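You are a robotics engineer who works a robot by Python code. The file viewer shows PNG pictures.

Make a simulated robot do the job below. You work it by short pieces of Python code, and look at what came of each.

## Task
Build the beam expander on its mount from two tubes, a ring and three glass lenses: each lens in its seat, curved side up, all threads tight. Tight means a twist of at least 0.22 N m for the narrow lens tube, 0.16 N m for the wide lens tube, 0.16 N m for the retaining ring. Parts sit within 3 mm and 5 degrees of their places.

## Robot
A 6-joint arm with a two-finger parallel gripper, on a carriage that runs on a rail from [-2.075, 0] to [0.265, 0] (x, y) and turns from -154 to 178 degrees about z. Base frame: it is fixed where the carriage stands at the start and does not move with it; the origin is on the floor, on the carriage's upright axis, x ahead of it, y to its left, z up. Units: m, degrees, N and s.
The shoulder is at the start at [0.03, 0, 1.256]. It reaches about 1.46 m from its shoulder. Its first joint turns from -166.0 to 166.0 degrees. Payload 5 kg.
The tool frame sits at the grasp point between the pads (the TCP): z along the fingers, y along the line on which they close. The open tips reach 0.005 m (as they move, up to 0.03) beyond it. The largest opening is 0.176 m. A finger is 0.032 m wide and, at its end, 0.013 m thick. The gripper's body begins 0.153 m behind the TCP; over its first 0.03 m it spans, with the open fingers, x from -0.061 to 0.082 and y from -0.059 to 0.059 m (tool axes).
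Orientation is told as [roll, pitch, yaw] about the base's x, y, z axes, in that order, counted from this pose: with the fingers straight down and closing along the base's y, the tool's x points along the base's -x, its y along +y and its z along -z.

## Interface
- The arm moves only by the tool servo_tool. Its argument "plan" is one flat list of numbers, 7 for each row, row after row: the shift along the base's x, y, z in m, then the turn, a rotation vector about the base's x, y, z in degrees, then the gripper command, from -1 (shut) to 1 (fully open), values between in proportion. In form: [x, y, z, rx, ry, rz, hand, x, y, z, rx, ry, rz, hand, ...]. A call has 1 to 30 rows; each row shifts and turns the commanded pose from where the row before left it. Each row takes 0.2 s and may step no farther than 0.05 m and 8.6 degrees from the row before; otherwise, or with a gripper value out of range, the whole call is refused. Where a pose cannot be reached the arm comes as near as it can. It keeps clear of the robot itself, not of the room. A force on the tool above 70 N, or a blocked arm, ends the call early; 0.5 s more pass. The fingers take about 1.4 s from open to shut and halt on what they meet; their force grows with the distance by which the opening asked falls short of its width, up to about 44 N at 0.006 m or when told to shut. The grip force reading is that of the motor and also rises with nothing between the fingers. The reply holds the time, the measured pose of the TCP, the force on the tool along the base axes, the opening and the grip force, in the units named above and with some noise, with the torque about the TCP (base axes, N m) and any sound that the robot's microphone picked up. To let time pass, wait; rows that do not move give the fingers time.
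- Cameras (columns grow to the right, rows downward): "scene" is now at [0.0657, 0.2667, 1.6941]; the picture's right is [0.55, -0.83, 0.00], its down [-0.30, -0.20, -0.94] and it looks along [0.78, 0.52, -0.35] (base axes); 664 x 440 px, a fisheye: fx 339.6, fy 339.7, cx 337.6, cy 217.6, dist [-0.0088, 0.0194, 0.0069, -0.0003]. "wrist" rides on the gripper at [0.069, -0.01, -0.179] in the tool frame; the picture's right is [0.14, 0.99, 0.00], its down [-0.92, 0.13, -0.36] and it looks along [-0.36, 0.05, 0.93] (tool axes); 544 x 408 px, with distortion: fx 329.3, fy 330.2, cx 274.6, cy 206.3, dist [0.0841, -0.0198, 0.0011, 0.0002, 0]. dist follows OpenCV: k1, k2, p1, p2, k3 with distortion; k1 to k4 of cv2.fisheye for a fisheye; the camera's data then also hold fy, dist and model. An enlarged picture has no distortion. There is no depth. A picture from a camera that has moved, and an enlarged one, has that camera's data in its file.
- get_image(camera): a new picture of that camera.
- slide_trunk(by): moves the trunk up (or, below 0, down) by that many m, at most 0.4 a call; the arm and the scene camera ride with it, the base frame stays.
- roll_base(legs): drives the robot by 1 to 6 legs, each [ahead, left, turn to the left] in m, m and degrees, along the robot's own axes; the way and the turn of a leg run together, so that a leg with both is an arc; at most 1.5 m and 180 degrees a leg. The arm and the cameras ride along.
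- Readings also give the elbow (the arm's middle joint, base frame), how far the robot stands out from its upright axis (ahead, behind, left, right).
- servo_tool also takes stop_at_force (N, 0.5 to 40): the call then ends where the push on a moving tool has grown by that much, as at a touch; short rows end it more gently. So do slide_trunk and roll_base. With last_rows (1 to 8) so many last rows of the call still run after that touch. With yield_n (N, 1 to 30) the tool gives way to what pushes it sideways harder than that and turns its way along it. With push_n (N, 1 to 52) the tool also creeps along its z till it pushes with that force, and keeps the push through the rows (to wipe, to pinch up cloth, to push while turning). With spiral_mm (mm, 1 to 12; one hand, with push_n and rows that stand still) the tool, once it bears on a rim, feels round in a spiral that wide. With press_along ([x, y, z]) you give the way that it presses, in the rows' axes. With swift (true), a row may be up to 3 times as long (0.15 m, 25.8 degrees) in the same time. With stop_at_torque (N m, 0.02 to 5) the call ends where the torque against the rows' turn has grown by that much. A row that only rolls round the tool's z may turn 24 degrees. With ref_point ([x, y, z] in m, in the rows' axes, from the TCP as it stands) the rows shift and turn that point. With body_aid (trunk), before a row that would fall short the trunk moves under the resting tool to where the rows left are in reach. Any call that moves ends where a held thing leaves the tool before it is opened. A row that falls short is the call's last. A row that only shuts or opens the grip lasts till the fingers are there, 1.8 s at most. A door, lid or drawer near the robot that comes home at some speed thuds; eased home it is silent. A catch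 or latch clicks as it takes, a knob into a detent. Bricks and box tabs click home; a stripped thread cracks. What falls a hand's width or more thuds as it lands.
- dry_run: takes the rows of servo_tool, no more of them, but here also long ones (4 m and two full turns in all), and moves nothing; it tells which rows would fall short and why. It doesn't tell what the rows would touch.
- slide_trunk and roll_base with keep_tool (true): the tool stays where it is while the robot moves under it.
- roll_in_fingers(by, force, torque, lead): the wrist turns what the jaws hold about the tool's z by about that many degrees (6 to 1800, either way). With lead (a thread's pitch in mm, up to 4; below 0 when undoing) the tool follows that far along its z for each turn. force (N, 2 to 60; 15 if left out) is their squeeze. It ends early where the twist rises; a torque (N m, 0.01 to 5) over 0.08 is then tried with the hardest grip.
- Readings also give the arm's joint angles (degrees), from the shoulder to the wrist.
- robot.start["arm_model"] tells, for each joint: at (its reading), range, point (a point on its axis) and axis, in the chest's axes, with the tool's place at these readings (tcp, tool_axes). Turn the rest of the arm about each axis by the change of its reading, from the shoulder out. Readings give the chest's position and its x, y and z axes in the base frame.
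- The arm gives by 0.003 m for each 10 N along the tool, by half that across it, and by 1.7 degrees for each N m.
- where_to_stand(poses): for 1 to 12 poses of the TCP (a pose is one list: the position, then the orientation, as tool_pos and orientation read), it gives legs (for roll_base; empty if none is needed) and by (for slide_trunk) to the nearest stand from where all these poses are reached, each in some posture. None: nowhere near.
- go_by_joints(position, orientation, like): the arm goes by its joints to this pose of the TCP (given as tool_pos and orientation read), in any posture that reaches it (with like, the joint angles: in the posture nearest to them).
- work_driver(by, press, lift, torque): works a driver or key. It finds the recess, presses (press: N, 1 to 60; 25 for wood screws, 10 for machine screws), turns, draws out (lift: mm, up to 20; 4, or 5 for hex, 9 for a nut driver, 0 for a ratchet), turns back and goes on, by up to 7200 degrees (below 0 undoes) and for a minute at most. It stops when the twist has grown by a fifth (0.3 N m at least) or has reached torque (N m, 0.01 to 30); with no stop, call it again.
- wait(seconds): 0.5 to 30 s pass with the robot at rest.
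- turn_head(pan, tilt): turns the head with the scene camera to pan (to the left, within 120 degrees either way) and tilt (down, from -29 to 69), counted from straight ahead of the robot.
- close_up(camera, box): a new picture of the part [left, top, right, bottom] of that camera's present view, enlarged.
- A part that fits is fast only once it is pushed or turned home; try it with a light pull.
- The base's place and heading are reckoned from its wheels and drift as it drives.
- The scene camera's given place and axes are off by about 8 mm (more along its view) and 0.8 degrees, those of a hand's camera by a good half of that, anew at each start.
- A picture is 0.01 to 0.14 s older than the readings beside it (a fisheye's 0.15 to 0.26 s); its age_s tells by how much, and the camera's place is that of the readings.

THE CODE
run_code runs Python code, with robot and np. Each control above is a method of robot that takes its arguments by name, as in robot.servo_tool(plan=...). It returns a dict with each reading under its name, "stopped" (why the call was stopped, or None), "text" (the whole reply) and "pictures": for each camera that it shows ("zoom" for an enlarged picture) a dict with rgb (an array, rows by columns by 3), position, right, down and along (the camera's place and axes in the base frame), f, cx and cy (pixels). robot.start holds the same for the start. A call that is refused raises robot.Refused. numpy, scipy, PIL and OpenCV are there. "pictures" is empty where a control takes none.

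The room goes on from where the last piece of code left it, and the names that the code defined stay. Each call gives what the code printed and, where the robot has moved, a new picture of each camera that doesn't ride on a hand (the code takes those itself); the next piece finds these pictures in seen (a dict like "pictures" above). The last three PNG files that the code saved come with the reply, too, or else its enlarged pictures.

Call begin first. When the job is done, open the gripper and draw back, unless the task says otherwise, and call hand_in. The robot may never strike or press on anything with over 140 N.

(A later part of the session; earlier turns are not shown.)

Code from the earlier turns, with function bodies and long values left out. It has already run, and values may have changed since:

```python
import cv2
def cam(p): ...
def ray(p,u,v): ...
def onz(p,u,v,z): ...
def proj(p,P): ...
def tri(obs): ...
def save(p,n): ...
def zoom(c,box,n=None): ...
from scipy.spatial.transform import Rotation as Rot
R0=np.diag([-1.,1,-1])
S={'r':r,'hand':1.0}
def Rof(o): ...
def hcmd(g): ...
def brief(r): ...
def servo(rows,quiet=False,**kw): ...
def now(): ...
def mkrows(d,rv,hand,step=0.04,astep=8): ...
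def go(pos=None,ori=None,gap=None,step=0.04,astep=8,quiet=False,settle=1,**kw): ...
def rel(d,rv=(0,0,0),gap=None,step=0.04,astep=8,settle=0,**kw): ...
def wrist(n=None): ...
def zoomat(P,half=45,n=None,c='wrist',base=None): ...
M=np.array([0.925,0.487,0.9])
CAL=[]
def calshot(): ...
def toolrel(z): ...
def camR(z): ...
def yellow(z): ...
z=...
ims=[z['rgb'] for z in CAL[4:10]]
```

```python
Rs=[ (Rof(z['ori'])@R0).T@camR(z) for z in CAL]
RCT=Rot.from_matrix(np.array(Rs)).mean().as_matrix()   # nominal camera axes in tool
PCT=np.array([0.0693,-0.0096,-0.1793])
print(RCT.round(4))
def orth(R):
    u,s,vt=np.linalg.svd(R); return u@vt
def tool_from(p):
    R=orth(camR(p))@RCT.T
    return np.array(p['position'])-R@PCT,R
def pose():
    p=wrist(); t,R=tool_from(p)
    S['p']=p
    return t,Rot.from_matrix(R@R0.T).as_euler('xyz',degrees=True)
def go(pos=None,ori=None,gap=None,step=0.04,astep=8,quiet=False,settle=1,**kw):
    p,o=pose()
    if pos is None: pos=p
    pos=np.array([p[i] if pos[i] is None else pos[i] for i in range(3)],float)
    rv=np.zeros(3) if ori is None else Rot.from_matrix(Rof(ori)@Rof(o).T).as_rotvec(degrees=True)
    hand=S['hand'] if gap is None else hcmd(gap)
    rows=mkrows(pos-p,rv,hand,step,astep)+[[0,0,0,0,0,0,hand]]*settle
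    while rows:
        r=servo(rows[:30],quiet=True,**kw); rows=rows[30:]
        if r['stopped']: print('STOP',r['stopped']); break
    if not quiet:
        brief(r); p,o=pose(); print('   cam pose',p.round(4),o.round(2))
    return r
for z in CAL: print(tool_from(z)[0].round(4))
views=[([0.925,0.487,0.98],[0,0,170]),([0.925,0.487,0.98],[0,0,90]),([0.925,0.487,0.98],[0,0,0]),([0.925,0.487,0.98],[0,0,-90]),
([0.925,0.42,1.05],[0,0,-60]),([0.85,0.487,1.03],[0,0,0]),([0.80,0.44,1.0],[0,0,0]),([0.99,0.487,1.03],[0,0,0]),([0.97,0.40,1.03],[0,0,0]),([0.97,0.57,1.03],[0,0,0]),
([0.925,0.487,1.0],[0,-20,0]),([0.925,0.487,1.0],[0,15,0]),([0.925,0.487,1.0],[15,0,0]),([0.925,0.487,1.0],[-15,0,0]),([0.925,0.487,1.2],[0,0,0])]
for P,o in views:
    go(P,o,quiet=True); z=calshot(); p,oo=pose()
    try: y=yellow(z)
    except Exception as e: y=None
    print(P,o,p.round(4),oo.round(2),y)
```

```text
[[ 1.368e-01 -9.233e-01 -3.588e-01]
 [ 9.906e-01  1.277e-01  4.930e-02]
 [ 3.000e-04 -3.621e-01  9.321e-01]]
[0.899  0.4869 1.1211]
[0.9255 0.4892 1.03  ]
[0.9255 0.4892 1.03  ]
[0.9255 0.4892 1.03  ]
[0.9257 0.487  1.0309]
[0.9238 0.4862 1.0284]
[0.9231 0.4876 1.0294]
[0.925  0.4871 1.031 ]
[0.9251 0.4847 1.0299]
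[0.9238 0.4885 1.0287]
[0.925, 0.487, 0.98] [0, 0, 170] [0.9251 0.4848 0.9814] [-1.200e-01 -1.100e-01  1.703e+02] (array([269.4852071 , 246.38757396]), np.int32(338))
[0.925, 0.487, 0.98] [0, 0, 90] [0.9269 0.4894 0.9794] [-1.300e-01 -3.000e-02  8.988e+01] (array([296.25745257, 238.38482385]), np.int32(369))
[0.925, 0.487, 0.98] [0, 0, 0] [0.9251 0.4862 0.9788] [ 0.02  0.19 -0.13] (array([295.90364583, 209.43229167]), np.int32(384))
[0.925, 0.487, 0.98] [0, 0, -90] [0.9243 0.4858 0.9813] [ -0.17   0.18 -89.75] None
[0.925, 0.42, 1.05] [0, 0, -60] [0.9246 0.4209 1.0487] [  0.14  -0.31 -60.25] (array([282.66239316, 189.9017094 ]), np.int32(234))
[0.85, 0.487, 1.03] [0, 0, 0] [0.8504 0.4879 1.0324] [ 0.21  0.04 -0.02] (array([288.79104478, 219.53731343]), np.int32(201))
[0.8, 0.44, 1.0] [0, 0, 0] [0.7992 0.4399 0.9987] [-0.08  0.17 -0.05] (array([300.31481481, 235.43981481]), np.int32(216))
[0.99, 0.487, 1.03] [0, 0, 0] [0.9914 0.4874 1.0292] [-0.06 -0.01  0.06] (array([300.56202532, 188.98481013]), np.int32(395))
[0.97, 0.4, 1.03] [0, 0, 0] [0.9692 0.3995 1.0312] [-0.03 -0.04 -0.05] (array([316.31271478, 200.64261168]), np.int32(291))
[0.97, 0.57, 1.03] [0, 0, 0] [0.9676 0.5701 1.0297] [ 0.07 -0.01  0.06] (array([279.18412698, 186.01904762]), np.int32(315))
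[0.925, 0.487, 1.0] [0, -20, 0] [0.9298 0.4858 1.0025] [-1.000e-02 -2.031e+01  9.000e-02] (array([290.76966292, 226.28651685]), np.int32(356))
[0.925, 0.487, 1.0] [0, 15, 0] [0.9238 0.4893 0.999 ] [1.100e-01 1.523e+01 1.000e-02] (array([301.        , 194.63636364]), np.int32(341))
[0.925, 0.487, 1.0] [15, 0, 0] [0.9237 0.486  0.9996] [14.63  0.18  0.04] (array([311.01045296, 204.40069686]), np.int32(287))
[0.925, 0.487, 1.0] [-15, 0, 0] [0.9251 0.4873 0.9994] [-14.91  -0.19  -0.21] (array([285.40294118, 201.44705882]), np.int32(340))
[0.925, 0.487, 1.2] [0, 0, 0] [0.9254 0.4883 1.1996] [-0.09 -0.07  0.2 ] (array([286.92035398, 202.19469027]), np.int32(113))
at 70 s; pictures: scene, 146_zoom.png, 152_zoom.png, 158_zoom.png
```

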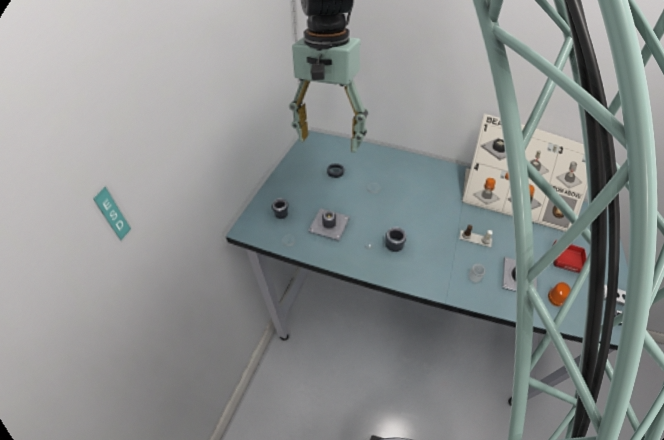

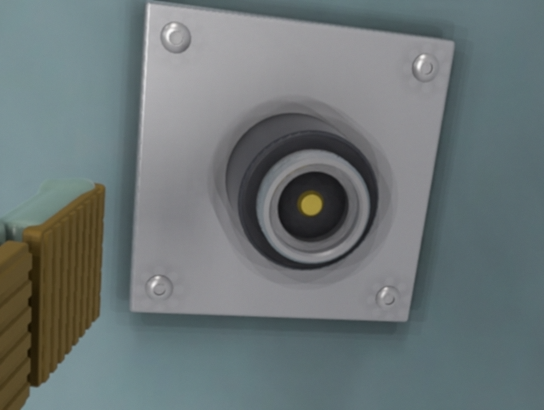

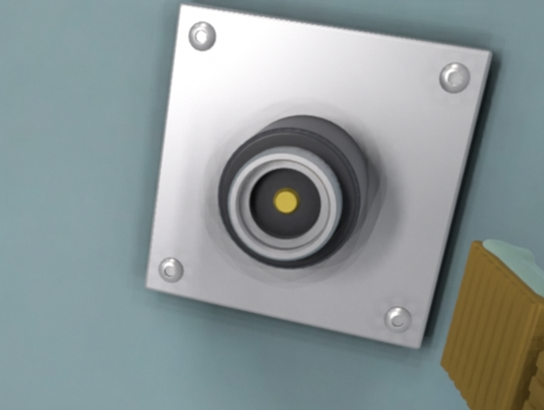

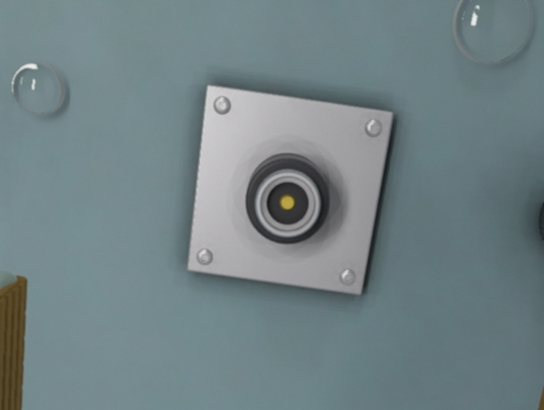

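```python
from scipy.optimize import least_squares
OBS=[]
for i,z in enumerate(CAL):
    if i in (2,3): continue
    try: OBS.append((z,yellow(z)[0]))
    except Exception: pass
def corr(z,x,src='cam'):
    if src=='cam':
        t,R=tool_from(z)
    elif src=='tool':
        t=np.array(z['tool_pos']); R=Rof(z['ori'])@R0
    else:
        t1,R1=tool_from(z); t=(t1+np.array(z['tool_pos']))/2; R=orth(R1+Rof(z['ori'])@R0)
    Rc=R@RCT@Rot.from_rotvec(x[3:6]).as_matrix()
    q=dict(z); q['position']=t+R@(PCT+x[:3]); q['right'],q['down'],q['along']=Rc.T
    return q
for src in ('cam','tool','avg'):
    def res(x):
        out=[]
        for z,uv in OBS:
            q=corr(z,x,src); d=np.linalg.norm(q['position']-x[6:9])
            out+=list((proj(q,x[6:9])[0]-uv)/z['f']*d*1000)
        return np.array(out+list(x[:3]/0.004*0.5)+list(x[3:6]/0.009*0.5))
    s=least_squares(res,np.r_[np.zeros(6),0.925,0.487,0.915],x_scale=1e-3)
    print(src,s.x[:3].round(4),np.degrees(s.x[3:6]).round(2),s.x[6:].round(4),'rms mm',np.sqrt(np.mean(s.fun[:-6]**2)))
    print(np.sqrt(np.diag(np.linalg.inv(s.jac.T@s.jac))).round(4))
    print(s.fun[:-6].reshape(-1,2).round(1).T)
```

```text
cam [-0.001  -0.0017 -0.0041] [ 0.18 -0.1  -0.19] [0.9198 0.4905 0.9234] rms mm 0.735293486450963
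[0.0012 0.0013 0.0019 0.0041 0.0044 0.0039 0.0003 0.0003 0.0018]
[[-0.2 -0.3 -0.3  1.1 -1.2  0.4 -0.   1.  -0.2  1.   0.5  0.9  0.3 -1.2
  -0.1  0.5 -0.3  0.9 -1.3 -0.6 -0.7 -0.1]
 [-0.   0.3  0.4  0.1  1.   0.8  1.8 -0.2 -1.3 -0.3 -0.7 -0.9 -0.2 -0.5
  -0.4 -0.8  1.2 -0.5 -0.8  0.7  0.7 -0.2]]
tool [-0.0016 -0.0019 -0.0024] [ 0.14 -0.05  0.03] [0.9202 0.49   0.9224] rms mm 0.5375161729693273
[0.0012 0.0013 0.0019 0.0041 0.0044 0.0039 0.0003 0.0003 0.0018]
[[ 0.4 -0.2 -0.3 -0.   0.3  1.3 -0.7 -0.4 -0.4  0.6  0.1  0.5  0.1 -0.5
  -0.8 -0.3 -0.1  0.3 -0.1  0.   0.4  0.1]
 [ 0.7 -0.1 -0.7  0.5  0.3 -1.9  0.3  0.3 -0.  -0.  -0.6 -0.4  0.8 -0.5
   0.2 -0.2 -0.3  0.4  0.2  0.8  0.6 -0.2]]
avg [-0.0013 -0.0018 -0.0032] [ 0.15 -0.07 -0.08] [0.92   0.4902 0.9229] rms mm 0.47942578977560507
[0.0012 0.0013 0.0019 0.0041 0.0044 0.0039 0.0003 0.0003 0.0018]
[[ 0.1 -0.3 -0.3  0.5 -0.4  0.8 -0.4  0.3 -0.3  0.8  0.3  0.7  0.2 -0.9
  -0.5  0.1 -0.2  0.6 -0.7 -0.3 -0.1 -0. ]
 [ 0.4  0.1 -0.2  0.3  0.7 -0.5  1.1  0.  -0.7 -0.1 -0.7 -0.6  0.3 -0.5
  -0.1 -0.5  0.4 -0.1 -0.3  0.7  0.6 -0.2]]
at 70 s; pictures: none, as the robot has not moved
```

```python
def meas():
    r=now(); p=wrist(); t1,R1=tool_from(p)
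    return (t1+np.array(r['tool_pos']))/2, orth(R1@R0.T+Rof(r['orientation']))
C={}
C['p'],C['R']=meas()
def servo(rows,quiet=False,**kw):
    r=robot.servo_tool(plan=[float(x) for row in rows for x in row],**kw)
    S['r']=r; S['hand']=rows[-1][6]
    for row in rows:
        C['p']=C['p']+np.array(row[:3]); C['R']=Rot.from_rotvec(row[3:6],degrees=True).as_matrix()@C['R']
    if r['stopped'] or 'push_n' in kw or 'yield_n' in kw:
        C['p']=np.array(r['tool_pos']); C['R']=Rof(r['orientation']); C['lost']=True
    if not quiet: brief(r)
    return r
def cori(): return Rot.from_matrix(C['R']).as_euler('xyz',degrees=True)
def go(pos=None,ori=None,gap=None,step=0.04,astep=8,quiet=False,settle=1,**kw):
    p=C['p']
    if pos is None: pos=p
    pos=np.array([p[i] if pos[i] is None else pos[i] for i in range(3)],float)
    rv=np.zeros(3) if ori is None else Rot.from_matrix(Rof(ori)@C['R'].T).as_rotvec(degrees=True)
    hand=S['hand'] if gap is None else hcmd(gap)
    rows=mkrows(pos-p,rv,hand,step,astep)+[[0,0,0,0,0,0,hand]]*settle
    while rows:
        r=servo(rows[:30],quiet=True,**kw); rows=rows[30:]
        if r['stopped']: print('STOP',r['stopped']); break
    if not quiet:
        brief(r); print('   cmd',C['p'].round(4),cori().round(2))
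    return r
_zoomat=zoomat
def zoomat(P,half=45,n=None,c='wrist'):
    z=_zoomat(P,half,n,c); z['cp']=C['p'].copy(); z['cR']=C['R'].copy(); return z
M=np.array([0.920,0.490,0.915])
CAL1=CAL; CAL=[]
views=[([0.92,0.49,1.2],[0,0,0]),([0.92,0.49,1.1],[0,0,0]),([0.92,0.49,1.03],[0,0,0]),([0.92,0.49,0.97],[0,0,0]),([0.92,0.49,0.97],[0,0,-60]),([0.92,0.49,0.97],[0,0,-120]),([0.92,0.49,1.08],[0,0,-90]),([0.92,0.49,0.97],[0,0,0]),([0.92,0.49,0.97],[0,0,60]),([0.92,0.49,0.97],[0,0,120]),([0.92,0.49,0.97],[0,0,180]),([0.92,0.49,1.08],[0,0,170]),([0.92,0.49,1.08],[0,0,90]),
([0.85,0.487,1.03],[0,0,0]),([0.80,0.44,1.0],[0,0,0]),([0.99,0.487,1.03],[0,0,0]),([0.97,0.40,1.03],[0,0,0]),([0.97,0.57,1.03],[0,0,0]),
([0.92,0.49,0.99],[0,-20,0]),([0.92,0.49,0.99],[0,15,0]),([0.92,0.49,0.99],[15,0,0]),([0.92,0.49,0.99],[-15,0,0]),([0.92,0.49,0.97],[0,0,0])]
for P,o in views:
    go(P,o,quiet=True); z=calshot()
    t,R=tool_from(z)
    print(P,o,((np.array(z['tool_pos'])-z['cp'])*1000).round(1),((t-z['cp'])*1000).round(1),Rot.from_matrix(R@R0.T@z['cR'].T).as_rotvec(degrees=True).round(2))
```

```text
[0.92, 0.49, 1.2] [0, 0, 0] [ 0.4 -1.7 -1.6] [ 0.6 -1.   0.5] [0.42 0.04 0.15]
[0.92, 0.49, 1.1] [0, 0, 0] [ 0.8  0.6 -0. ] [ 0.1 -0.4 -0.2] [0.41 0.1  0.22]
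[0.92, 0.49, 1.03] [0, 0, 0] [ 0.7 -2.3  1.7] [ 0.2 -1.   0.5] [0.42 0.21 0.11]
[0.92, 0.49, 0.97] [0, 0, 0] [-0.5 -2.2 -0.9] [ 0.1 -2.1  1.1] [0.34 0.06 0.17]
[0.92, 0.49, 0.97] [0, 0, -60] [ 0.1 -1.7 -0.1] [ 2.5 -2.  -0. ] [ 0.29 -0.19  0.09]
[0.92, 0.49, 0.97] [0, 0, -120] [ 0.4 -3.3 -0.4] [-0.1 -3.5  0.1] [-0.   -0.18  0.09]
[0.92, 0.49, 1.08] [0, 0, -90] [-1.4 -2.6  1.4] [-2.4 -1.8  1. ] [ 0.19 -0.12 -0.08]
[0.92, 0.49, 0.97] [0, 0, 0] [-0.7 -4.5  0. ] [-1.2 -2.4  1.2] [ 0.18 -0.19 -0.06]
[0.92, 0.49, 0.97] [0, 0, 60] [ 0.5 -2.3 -1. ] [-0.6 -0.5 -0.1] [-0.09  0.32  0.14]
[0.92, 0.49, 0.97] [0, 0, 120] [ 0.6 -2.2 -1.2] [-1.3 -0.  -0.9] [-0.4   0.04  0.08]
[0.92, 0.49, 0.97] [0, 0, 180] [ 0.8 -2.  -0.8] [-0.9 -0.7  0.1] [-0.17 -0.4  -0.22]
[0.92, 0.49, 1.08] [0, 0, 170] [-1.7 -2.2  0. ] [-2.2 -3.  -0.7] [-0.16 -0.17  0.09]
[0.92, 0.49, 1.08] [0, 0, 90] [ 0.7 -2.3 -0.5] [ 0.1 -1.9  0.3] [-0.16  0.08  0.06]
[0.85, 0.487, 1.03] [0, 0, 0] [ 1.  -2.7 -0.4] [ 0.5 -3.2 -0.5] [-0.03  0.04  0.09]
[0.8, 0.44, 1.0] [0, 0, 0] [ 2.2 -3.7 -0.8] [ 2.3 -2.1  0.3] [ 0.27 -0.02  0.03]
[0.99, 0.487, 1.03] [0, 0, 0] [-0.7 -4.   2.7] [-0.2 -2.5  2.1] [0.27 0.09 0.01]
[0.97, 0.4, 1.03] [0, 0, 0] [ 0.2 -4.2 -0.1] [ 0.4 -3.6  0.5] [0.27 0.02 0.08]
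[0.97, 0.57, 1.03] [0, 0, 0] [ 1.2 -4.   0. ] [ 1.3 -2.5 -0.6] [0.27 0.04 0.08]
[0.92, 0.49, 0.99] [0, -20, 0] [ 0.4 -3.2 -0.3] [ 1.5 -2.8 -0.7] [0.02 0.33 0.31]
[0.92, 0.49, 0.99] [0, 15, 0] [-0.1 -2.6 -0.5] [ 1.5 -1.6 -0.5] [ 0.23 -0.03  0.1 ]
[0.92, 0.49, 0.99] [15, 0, 0] [ 1.8 -2.8  0.7] [ 1.2 -1.8  0.7] [0.04 0.08 0.37]
[0.92, 0.49, 0.99] [-15, 0, 0] [ 0.4 -2.2 -0.5] [-1.5 -2.1 -0.7] [ 0.27  0.31 -0.04]
[0.92, 0.49, 0.97] [0, 0, 0] [-1.6 -3.4 -1.1] [-1.5 -3.8  0.4] [0.25 0.19 0.17]
at 120 s; pictures: scene, 246_zoom.png, 250_zoom.png, 254_zoom.png
```

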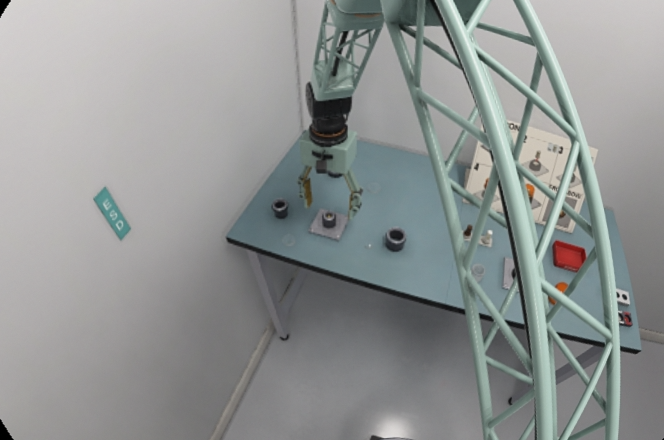

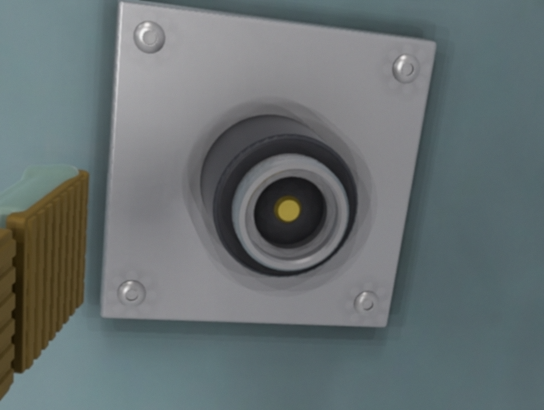

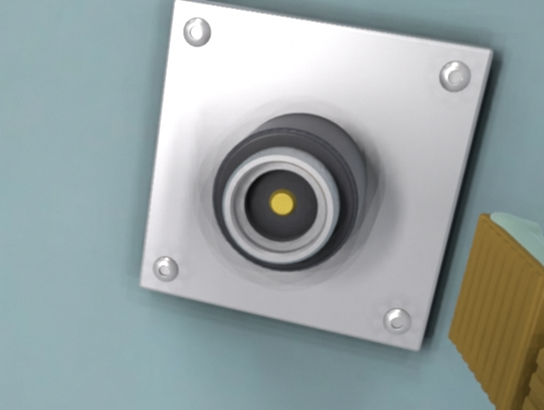

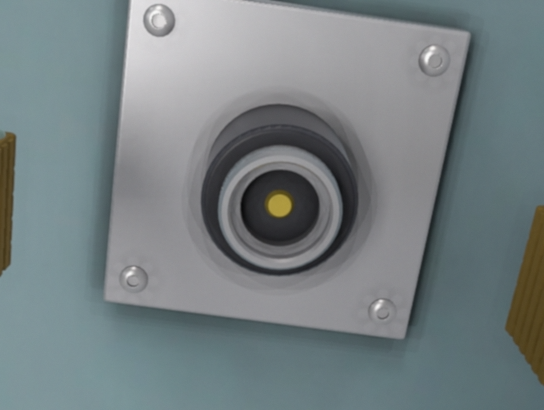

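```python
OBS2=[]
for z in CAL:
    try: OBS2.append((z,yellow(z)[0]))
    except Exception: print('miss')
def toolpose(z,src):
    if src=='cam': return tool_from(z)
    if src=='tool': return np.array(z['tool_pos']),Rof(z['ori'])@R0
    if src=='cmd': return z['cp'],z['cR']@R0
    t1,R1=tool_from(z); return (t1+np.array(z['tool_pos']))/2,orth(R1+Rof(z['ori'])@R0)
def corr(z,x,src='avg'):
    t,R=toolpose(z,src)
    Rc=R@RCT@Rot.from_rotvec(x[3:6]).as_matrix()
    q=dict(z); q['position']=t+R@(PCT+x[:3]); q['right'],q['down'],q['along']=Rc.T; q['t']=t; q['R']=R
    return q
for src,O in (('cam',OBS2),('tool',OBS2),('avg',OBS2),('cmd',OBS2),('tool',OBS+OBS2),('avg',OBS+OBS2)):
    def res(x):
        out=[]
        for z,uv in O:
            q=corr(z,x,src); d=np.linalg.norm(q['position']-x[6:9])
            out+=list((proj(q,x[6:9])[0]-uv)/z['f']*d*1000)
        return np.array(out+list(x[:3]/0.004*0.5)+list(x[3:6]/0.009*0.5))
    s=least_squares(res,np.r_[np.zeros(6),0.925,0.487,0.915],x_scale=1e-3)
    print(src,s.x[:3].round(4),np.degrees(s.x[3:6]).round(2),s.x[6:].round(4),'rms mm',np.sqrt(np.mean(s.fun[:-6]**2)))
    if O is OBS2: print(s.fun[:-6].reshape(-1,2).round(1).T)
XC=s.x[:6].copy()
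```

```text
miss
cam [-0.0012 -0.0022 -0.0007] [ 0.17 -0.   -0.  ] [0.9195 0.4906 0.9212] rms mm 0.7215424499448655
[[ 0.1  0.5 -0.4  0.7 -1.2  1.2 -0.2 -0.4  0.2  0.6 -0.9 -0.1  0.6 -0.9
  -0.5  0.5 -1.   0.4 -0.3 -0.3 -0.1  1.4]
 [-0.8  0.2  1.1 -0.2 -1.2  0.9 -0.1 -0.3 -0.8 -0.   0.5  0.7  0.9 -1.3
   0.2 -0.5 -0.5 -0.1 -0.8 -0.3  1.5  1.1]]
tool [-0.0024 -0.0015 -0.0008] [ 0.28 -0.05  0.07] [0.9201 0.4901 0.9212] rms mm 0.5073303700003546
[[ 0.4 -0.9  0.3 -0.2  0.4  0.4  1.1  0.5 -0.  -0.7  0.2 -0.3 -0.6  0.
  -0.1  0.4  0.1 -0.3 -0.2 -0.2 -0.5  0.1]
 [ 0.7 -0.6  0.2  0.4  0.1  0.1 -0.3 -0.   0.4  0.3 -0.1 -0.5 -0.1 -0.4
   0.7 -0.6 -0.2  0.1  0.6 -1.  -1.1  1.2]]
avg [-0.0018 -0.0018 -0.0007] [ 0.22 -0.02  0.03] [0.9198 0.4904 0.9212] rms mm 0.4080657057516424
[[ 0.2 -0.2 -0.1  0.2 -0.4  0.8  0.5  0.1  0.1 -0.  -0.3 -0.2 -0.  -0.5
  -0.3  0.5 -0.5  0.1 -0.3 -0.2 -0.3  0.7]
 [-0.  -0.2  0.7  0.1 -0.5  0.5 -0.2 -0.2 -0.2  0.2  0.2  0.1  0.4 -0.8
   0.5 -0.5 -0.4 -0.  -0.1 -0.7  0.2  1.2]]
cmd [-0.0015 -0.0046 -0.0011] [0.05 0.5  0.08] [0.9199 0.4925 0.9215] rms mm 0.8163269261476899
[[ 1.2  2.4  1.   0.9  1.6 -1.1 -0.2  0.9  0.3 -0.1  0.2 -0.9 -1.1 -1.5
  -0.6 -1.2 -1.4 -0.6  0.1  0.1  0.3  0.1]
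 [-0.5 -0.1  1.  -0.   0.  -0.4 -0.9  0.   0.1 -0.4  0.9 -0.6  0.5  0.5
  -0.4 -0.4  0.6  0.3  0.5  0.8 -0.6 -0.7]]
tool [-0.0021 -0.0017 -0.0017] [ 0.23 -0.05  0.04] [0.9202 0.4901 0.9218] rms mm 0.5411100941145017
avg [-0.0016 -0.0019 -0.0021] [ 0.2  -0.04 -0.03] [0.9199 0.4903 0.9221] rms mm 0.46930571983382535
at 120 s; pictures: none, as the robot has not moved
```

```python
def sync():
    C['p'],C['R']=meas()
def shot(P,half=45,n=None):
    now(); z=zoomat(P,half); q=corr(z,XC)
    if n: save(q,n)
    return q
def grid(ims,n,cols=3):
    ims=[(i['rgb'] if isinstance(i,dict) else i) for i in ims]
    h=max(i.shape[0] for i in ims); w=max(i.shape[1] for i in ims)
    ims=[np.pad(i,((0,h-i.shape[0]),(0,w-i.shape[1]),(0,0))) for i in ims]
    while len(ims)%cols: ims.append(np.zeros_like(ims[0]))
    save(np.vstack([np.hstack(ims[i:i+cols]) for i in range(0,len(ims),cols)]),n)
sync()
PP={'Ls':[0.891,0.358,0.885],'Lm':[0.826,0.579,0.885],'Lb':[1.124,0.410,0.885],'ring':[1.15,0.555,0.89],'narrow':[0.911,0.647,0.91],'wide':[0.916,0.288,0.91]}
V={k:[] for k in PP}
go([0.92,0.49,1.0],[0,0,0],gap=0.12,quiet=True)
for k in ('Lm','narrow','ring','Lb','Ls','wide'):
    P=np.array(PP[k])
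    for dx in (0.069,-0.06):
        if k=='ring' and dx>0: dx=0.03
        go([P[0]+dx,P[1]+(0.01 if k!='narrow' else -0.02),0.99],[0,0,0],quiet=True); sync()
        V[k].append(shot(P,half=45 if k[0]=='L' else 65))
    print(k,S['r']['tool_pos'],S['r']['joint angles'])
grid([V[k][i] for i in (0,1) for k in ('Ls','Lm','Lb')],'a.png')
grid([V[k][i] for i in (0,1) for k in ('narrow','wide','ring')],'b.png')
```

```text
Lm [0.768, 0.5879, 0.9901] [-50.2, 43.2, 0.0, 105.0, 0.4, 31.9, 50.2]
narrow [0.8527, 0.6264, 0.9918] [-47.8, 48.1, 0.0, 92.2, -0.4, 39.9, 48.4]
ring [1.0917, 0.5643, 0.9894] [-34.8, 58.6, 0.0, 66.5, 0.0, 54.9, 35.0]
Lb [1.0615, 0.4223, 0.9911] [-28.3, 50.6, 0.0, 85.9, 0.2, 43.5, 28.3]
Ls [0.8308, 0.3697, 0.9893] [-34.0, 38.3, 0.0, 118.8, -0.6, 23.1, 34.8]
wide [0.8565, 0.2962, 0.9914] [-27.2, 37.5, 0.0, 120.9, 0.0, 21.6, 27.4]
at 152 s; pictures: scene, a.png, b.png
```

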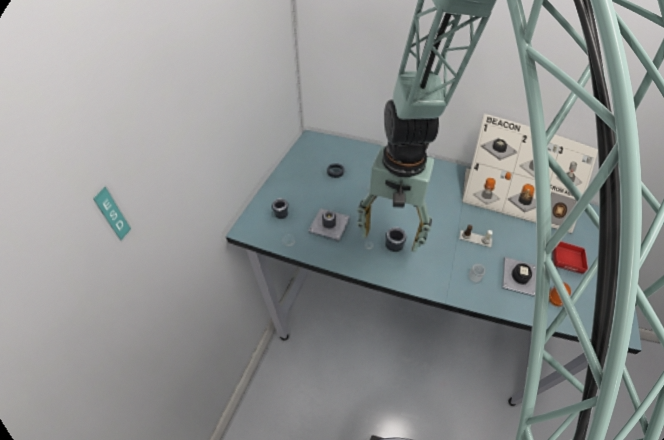

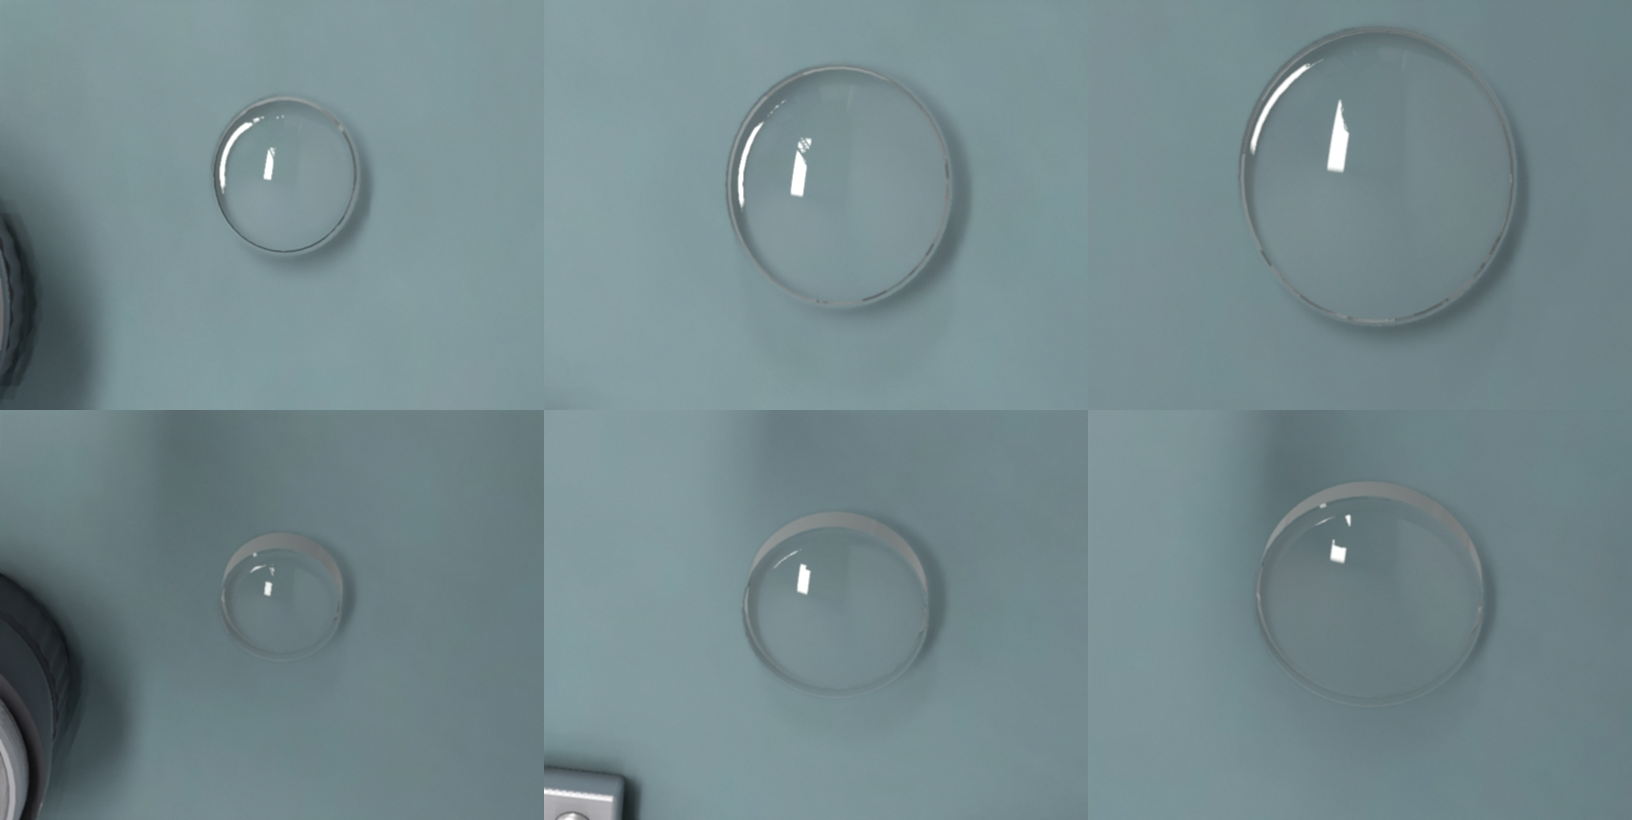

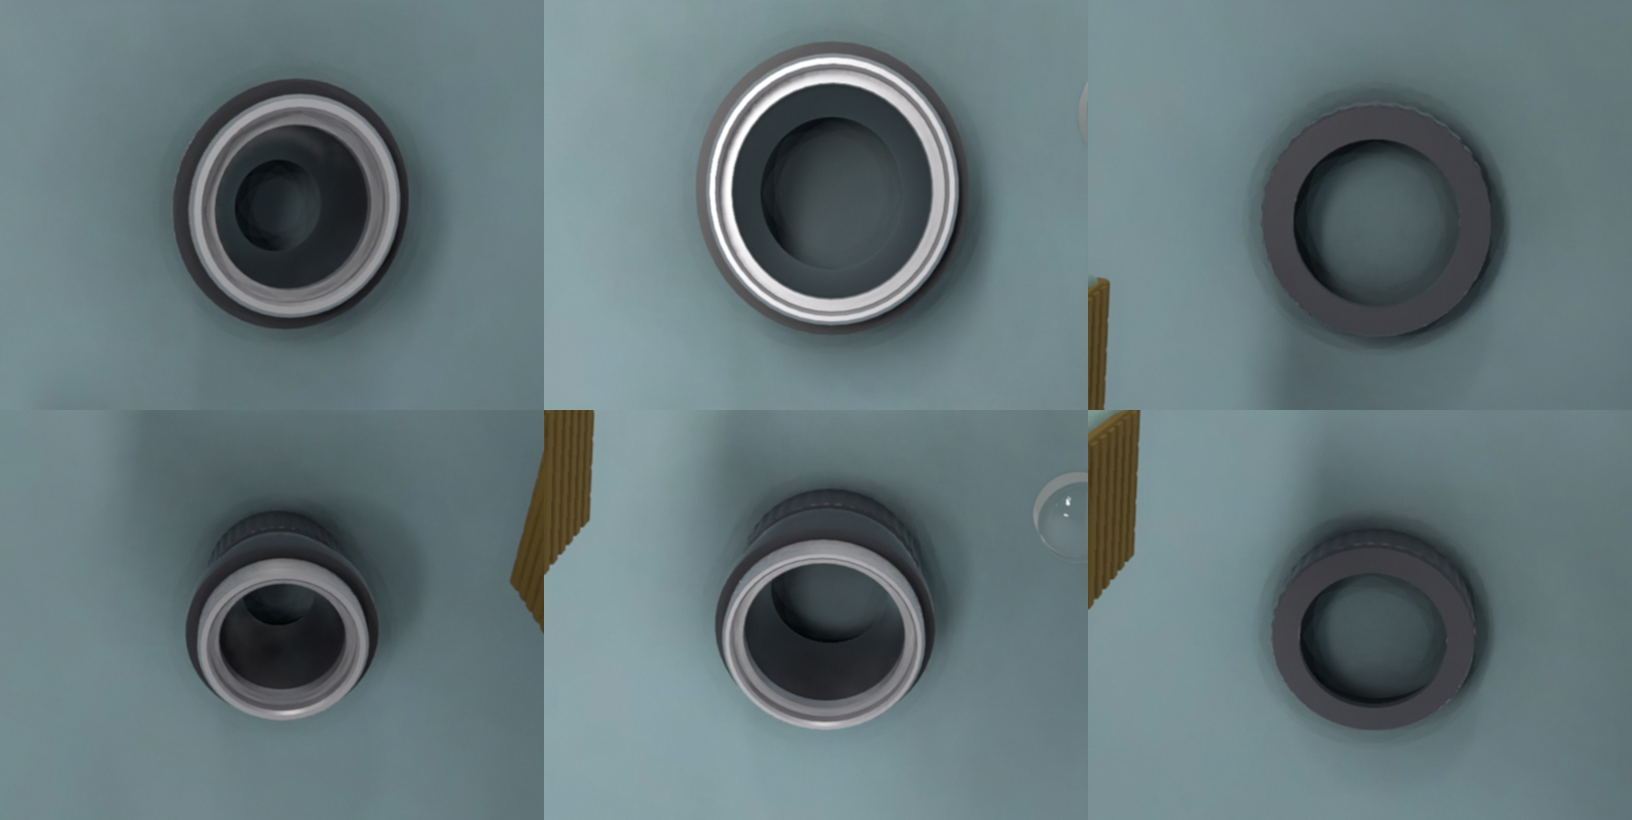

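```python
go([0.75,0.45,1.05],[0,0,0],quiet=True)
print(onz(V['Lm'][0],294,186,0.885))
p=wrist('a.png')
q=corr(dict(p,tool_pos=S['r']['tool_pos'],ori=S['r']['orientation']),XC)
WE=q
for pit in (-50,-60,-70):
    print(pit,robot.dry_run(plan=[0,0,0,0,pit,0,0, 0,0,-0.09,0,0,0,0])['text'])
```

```text
[0.82328996 0.57979814 0.885     ]
-50 would fall short: row 1, 2 (row 1: joint 6 at its end (1 is at the shoulder); short by 0.001 m and 5.0 degrees; another posture of the arm reaches the last pose; with body_aid the robot looks for a place from which the rows are in reach)
-60 would fall short: row 1, 2 (row 1: joint 6 at its end (1 is at the shoulder); short by 0.002 m and 15.0 degrees; another posture of the arm reaches the last pose; with body_aid the robot looks for a place from which the rows are in reach)
-70 would fall short: row 1, 2 (row 1: joint 6 at its end (1 is at the shoulder); short by 0.002 m and 25.0 degrees; another posture of the arm reaches the last pose; with body_aid the robot looks for a place from which the rows are in reach)
at 154 s; pictures: scene, a.png
```

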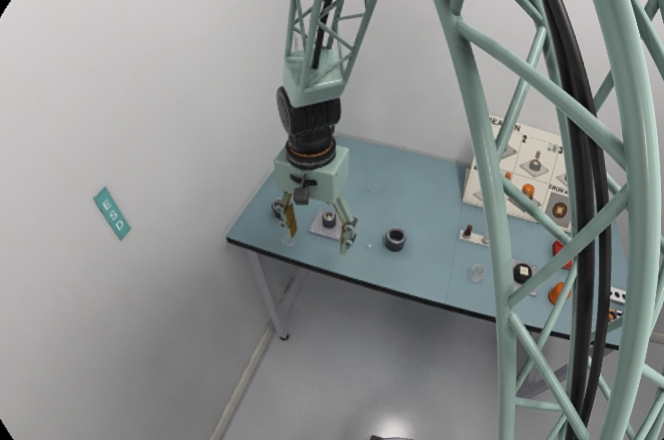

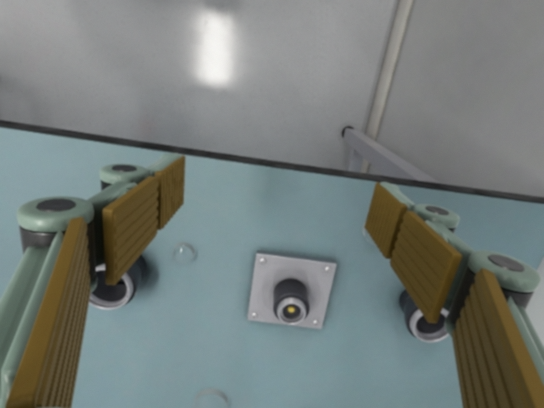

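```python
print([onz(WE,u,v,0.877).round(4) for u,v in ((20,128),(270,168),(520,201))])
for yaw,pit in ((-60,-60),(-90,-70),(60,-60),(90,-70),(0,-40)):
    Rt=Rof([0,pit,0])@Rof([0,0,yaw])
    print(yaw,pit,robot.dry_run(plan=[0,0,0,0,0,yaw,0, 0,0,0,0,pit,0,0, -0.03,0,-0.09,0,0,0,0])['text'])
```

```text
[array([0.7678, 0.1885, 0.877 ]), array([0.7713, 0.445 , 0.877 ]), array([0.7701, 0.722 , 0.877 ])]
-60 -60 would fall short: row 2, 3 (row 2: joint 6 at its end (1 is at the shoulder); short by 0.001 m and 40.0 degrees; another posture of the arm reaches the last pose; with body_aid the robot looks for a place from which the rows are in reach)
-90 -70 would fall short: row 2, 3 (row 2: joint 6 at its end (1 is at the shoulder); short by 0.001 m and 57.0 degrees; another posture of the arm reaches the last pose; with body_aid the robot looks for a place from which the rows are in reach)
60 -60 every row is in reach
90 -70 every row is in reach
0 -40 would fall short: row 3 (row 3: joint 6 at its end (1 is at the shoulder); short by 0.061 m and 1.0 degrees; another posture of the arm reaches the last pose; with body_aid the robot looks for a place from which the rows are in reach)
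at 154 s; pictures: scene
```

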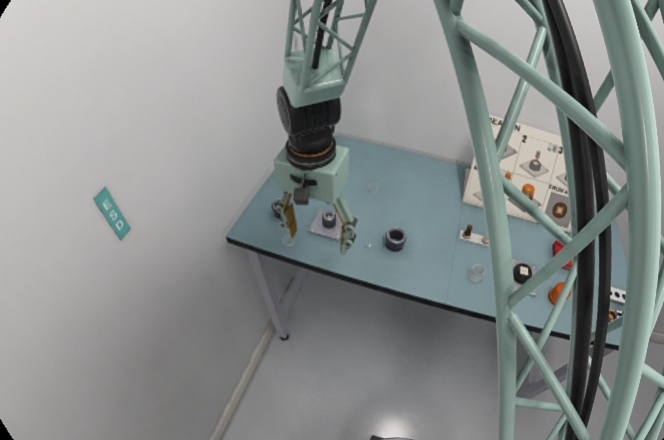

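```python
sync()
go([0.70,0.44,1.05],[0,0,90],quiet=True)
print(robot.dry_run(plan=[0,0,0,0,-70,0,0, 0,0,-0.15,0,0,0,0])['text'])
rel([0,0,0],[0,-70,0],astep=5)
wrist('a.png')
```

```text
every row is in reach
t=161.1 pos=[0.7016, 0.4404, 1.0508] ori=[-70.1, -0.2, 90.3] F=[-0.2, 0.6, 0.5] T=[-0.01, 0.01, -0.01] gap=0.1200 gf=0.0 J=[-76.2, 51.1, 0.0, 144.4, -108.8, 74.6, 105.8] | joints allow a turn about the tool's z of: [60.0, -270.0]
at 161 s; pictures: scene, a.png
```

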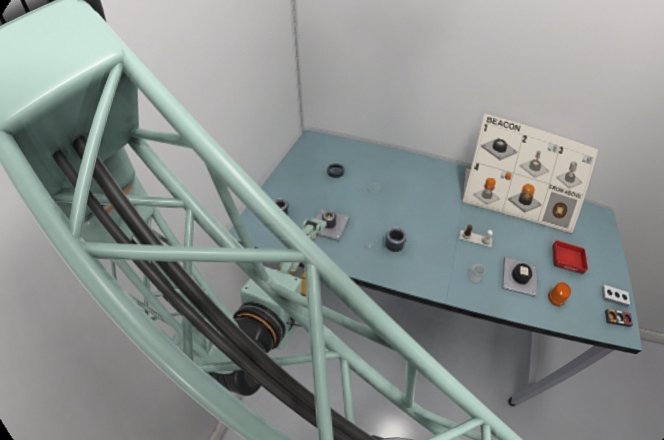

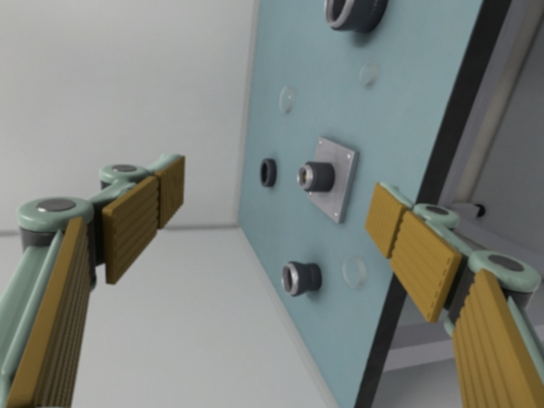

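```python
print(robot.dry_run(plan=[0,-0.03,-0.19,0,0,0,0])['text'])
rel([0,-0.03,-0.19],step=0.025,stop_at_force=15)
sync()
PP['mount']=[0.92,0.49,0.905]
SV={}
for k in ('Ls','Lm','Lb','narrow','wide','ring','mount'):
    SV[k]=shot(PP[k],half=34 if k[0]=='L' or k=='ring' else 45)
print(SV['Ls']['position'])
rot=lambda z: np.rot90(z['rgb'],-1)
grid([rot(SV[k]) for k in ('Ls','Lm','Lb')],'a.png')
grid([rot(SV[k]) for k in ('narrow','wide','ring','mount')],'b.png',4)
wrist('c.png')
```

```text
every row is in reach
t=169.8 pos=[0.7009, 0.4094, 0.8598] ori=[-70.1, -0.2, 90.3] F=[-0.1, 0.2, -0.9] T=[-0.01, -0.03, 0.04] gap=0.1200 gf=0.1 J=[-75.4, 73.9, 0.0, 138.6, -113.0, 81.0, 121.9] | joints allow a turn about the tool's z of: [50.0, -290.0]
[0.53396266 0.34035753 0.93214467]
at 174 s; pictures: scene, a.png, b.png, c.png
```

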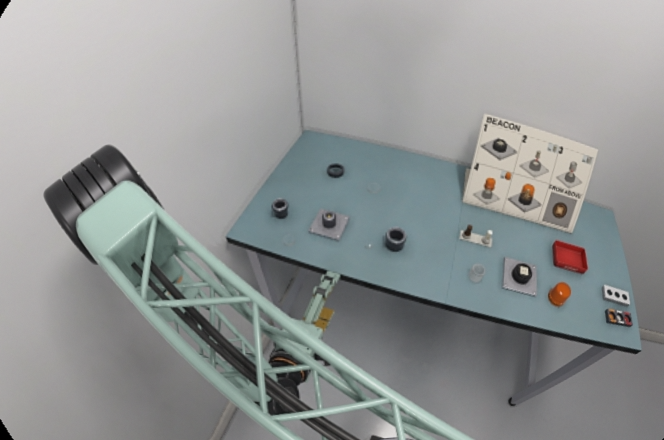

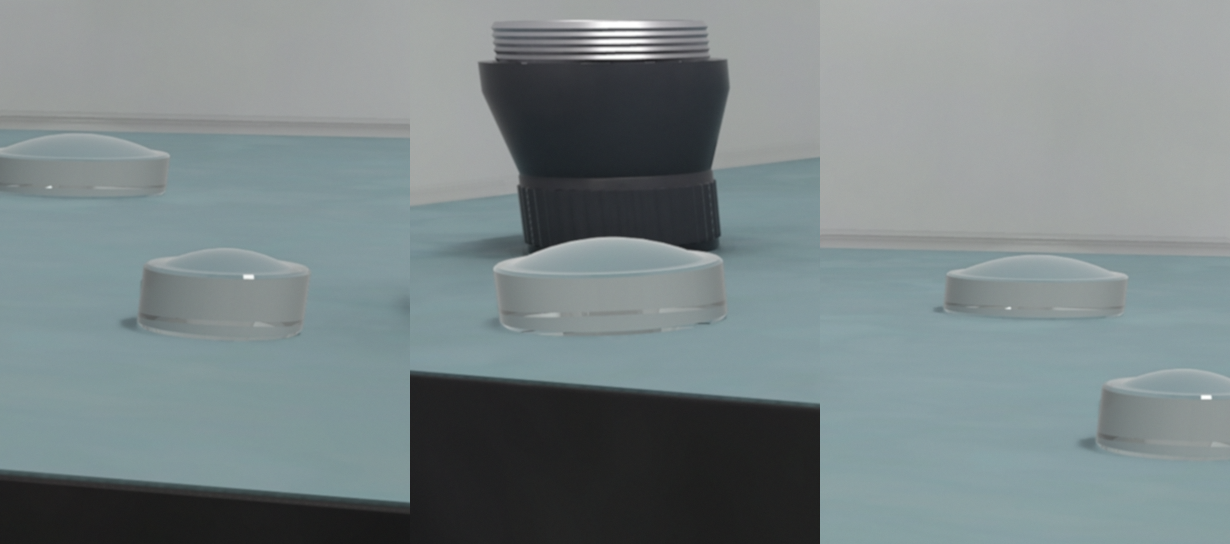

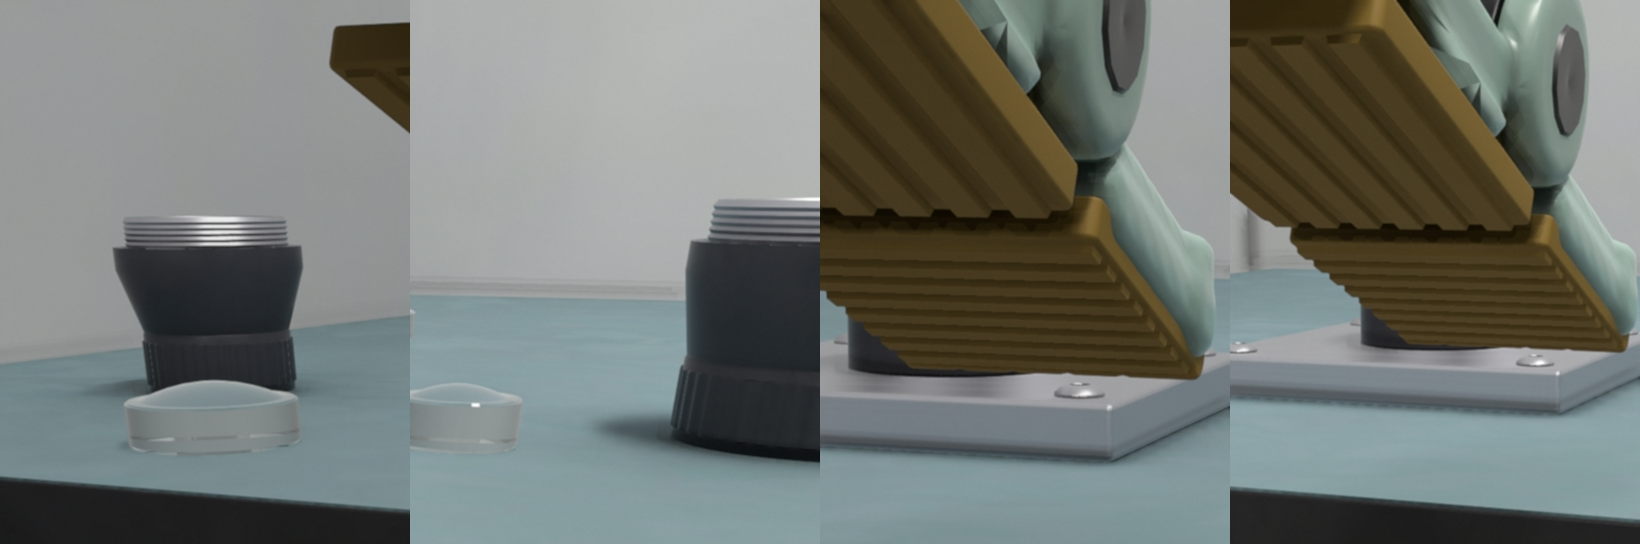

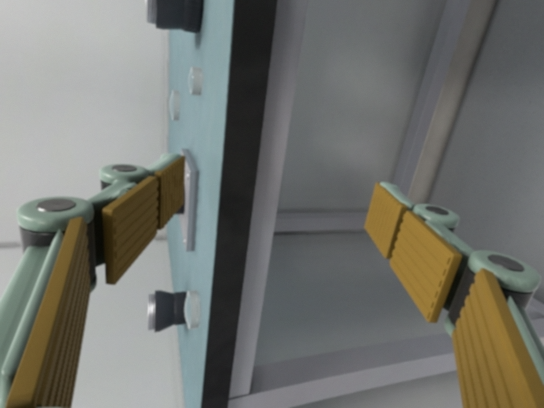

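```python
print(robot.dry_run(plan=[0.0,-0.06,0.0,0,0,0,1])['text'])
rel([0,0,0],gap=0.176,settle=3)
SV['mount']=shot(PP['mount'],half=45)
SV['ring']=shot(PP['ring'],half=34)
rel([0,-0.06,0],step=0.02,stop_at_force=15)
SV['wide']=shot(PP['wide'],half=50)
SV['mount2']=shot(PP['mount'],half=45)
SV['ring2']=shot(PP['ring'],half=34)
grid([rot(SV[k]) for k in ('wide','mount','mount2','ring2')],'b.png',4)
```

```text
every row is in reach
t=175.7 pos=[0.701, 0.4095, 0.8597] ori=[-70.1, -0.2, 90.3] F=[0.3, -0.6, 0.2] T=[0.02, -0.01, -0.02] gap=0.1756 gf=0.0 J=[-75.4, 73.9, 0.0, 138.7, -113.0, 81.0, 121.9] | mean force: [-0.09, 0.0, 0.06] | joints allow a turn about the tool's z of: [50.0, -290.0]
t=179.5 pos=[0.702, 0.3497, 0.8578] ori=[-70.1, -0.3, 90.4] F=[0.5, 0.5, 0.6] T=[0.02, 0.02, 0.0] gap=0.1756 gf=0.1 J=[-72.7, 77.5, 0.0, 144.3, -116.1, 86.3, 129.7] | joints allow a turn about the tool's z of: [40.0, -300.0]
at 181 s; pictures: scene, b.png
```

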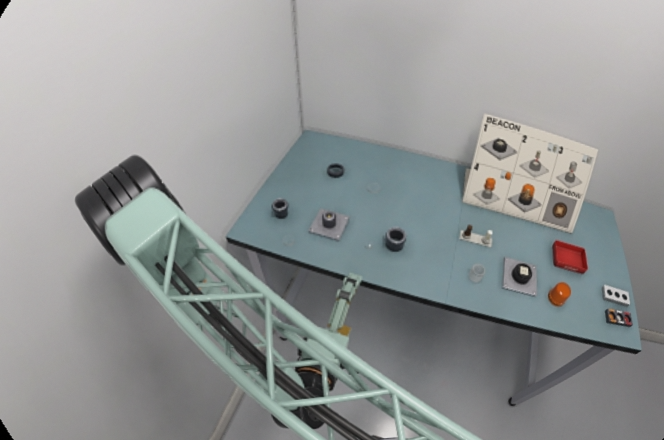

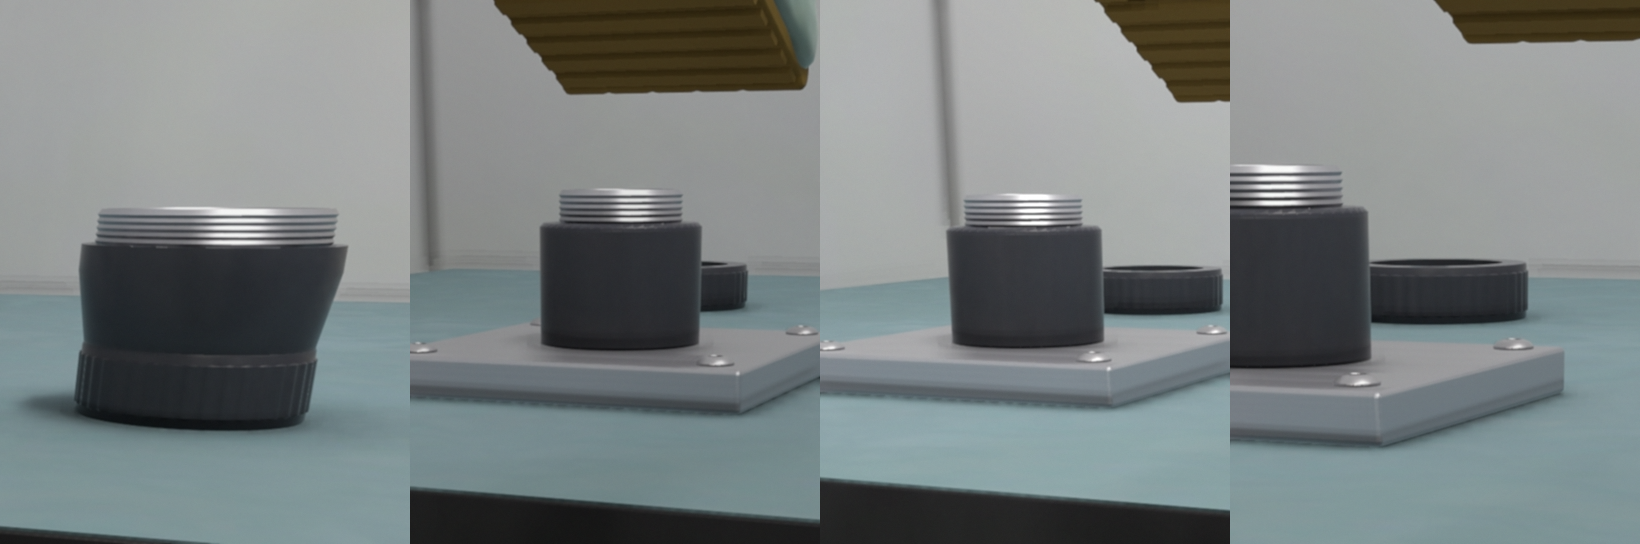

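```python
rel([0,0.09,0.0],step=0.02,gap=0.12)
rel([0,0,0.2],step=0.03)
rel([0,0,0],[0,70,0],astep=5)
sync(); go([0.80,0.44,1.05],[0,0,0])
def rect(z,O,ex,ey,half=(0.04,0.04),ppm=8000,gridmm=5,lab=None):
    W=int(2*half[0]*ppm);H=int(2*half[1]*ppm)
    a,b=np.meshgrid((np.arange(W)-W/2)/ppm,(np.arange(H)-H/2)/ppm)
    P=np.array(O)+a[...,None]*np.array(ex)+b[...,None]*np.array(ey)
    uv=proj(z,P.reshape(-1,3)).reshape(H,W,2).astype(np.float32)
    im=cv2.remap(z['rgb'],uv[...,0],uv[...,1],cv2.INTER_CUBIC)
    if gridmm:
        ov=im.copy()
        for k in range(-100,101):
            c=(255,0,0) if k==0 else ((255,255,0) if k%2==0 else (0,255,255))
            x=int(round(W/2+k*gridmm*ppm/1000)); y=int(round(H/2+k*gridmm*ppm/1000))
            cv2.line(ov,(x,0),(x,H),c,1); cv2.line(ov,(0,y),(W,y),c,1)
        im=cv2.addWeighted(im,0.7,ov,0.3,0)
    if lab: cv2.putText(im,lab,(5,18),0,0.55,(255,255,255),1)
    return im
def side(z,P,**kw):
    d=np.array(P)-z['position']; d[2]=0; d/=np.linalg.norm(d)
    return rect(z,P,[d[1],-d[0],0],[0,0,-1],lab=str(np.round(P,4)),**kw)
def top(z,P,**kw):  # up = +x, right = -y
    return rect(z,P,[0,-1,0],[-1,0,0],lab=str(np.round(P,4)),**kw)
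# centres from the two top views
cen={'Ls':((286,175),(282,196)),'Lm':((295,186),(292,203)),'Lb':((290,175),(282,193)),'narrow':((295,205),(283,233)),'wide':((289,189),(280,229)),'ring':((289,221),(286,226))}
for k,(a,b) in cen.items():
    print(k,tri([(V[k][0],*a),(V[k][1],*b)]).round(4))
```

```text
t=182.5 pos=[0.7006, 0.4402, 0.8607] ori=[-70.1, -0.2, 89.9] F=[-0.8, 1.3, 0.1] T=[0.0, 0.05, 0.04] gap=0.1201 gf=0.2 J=[-76.4, 72.3, 0.0, 135.4, -111.1, 78.6, 117.7] | joints allow a turn about the tool's z of: [50.0, -290.0]
t=184.3 pos=[0.7019, 0.4393, 1.0612] ori=[-69.6, -0.3, 90.1] F=[0.2, 0.8, -0.2] T=[0.01, -0.01, -0.09] gap=0.1201 gf=0.0 J=[-76.2, 49.5, 0.0, 144.8, -108.8, 73.7, 104.8] | joints allow a turn about the tool's z of: [60.0, -270.0]
t=186.0 pos=[0.7005, 0.4409, 1.061] ori=[-37.5, -0.3, 89.7] F=[-0.9, 0.5, -0.3] T=[-0.01, -0.04, -0.02] gap=0.1201 gf=0.0 J=[-63.7, 31.9, 0.0, 140.2, -106.4, 34.6, 77.9] | out of reach, approached as far as the arm can: row 8 (row 8: the arm would meet the robot's body; short by 0.0 m and 5.0 degrees) | joints allow a turn about the tool's z of: [90.0, -250.0]
t=189.3 pos=[0.8002, 0.4399, 1.0495] ori=[-0.5, 0.3, 0.2] F=[1.2, 0.8, 0.4] T=[-0.03, 0.0, -0.01] gap=0.1201 gf=0.0 J=[-40.3, 34.5, 0.0, 115.1, -0.2, 31.0, 40.2] | joints allow a turn about the tool's z of: [130.0, -210.0]
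   cmd [0.8  0.44 1.05] [-0.  0.  0.]
Ls [0.8867 0.3573 0.8912]
Lm [0.8234 0.5797 0.8901]
Lb [1.1196 0.4092 0.8902]
narrow [0.9118 0.647  0.9278]
wide [0.9139 0.2878 0.9297]
ring [1.153  0.5569 0.8977]
at 189 s; pictures: scene
```

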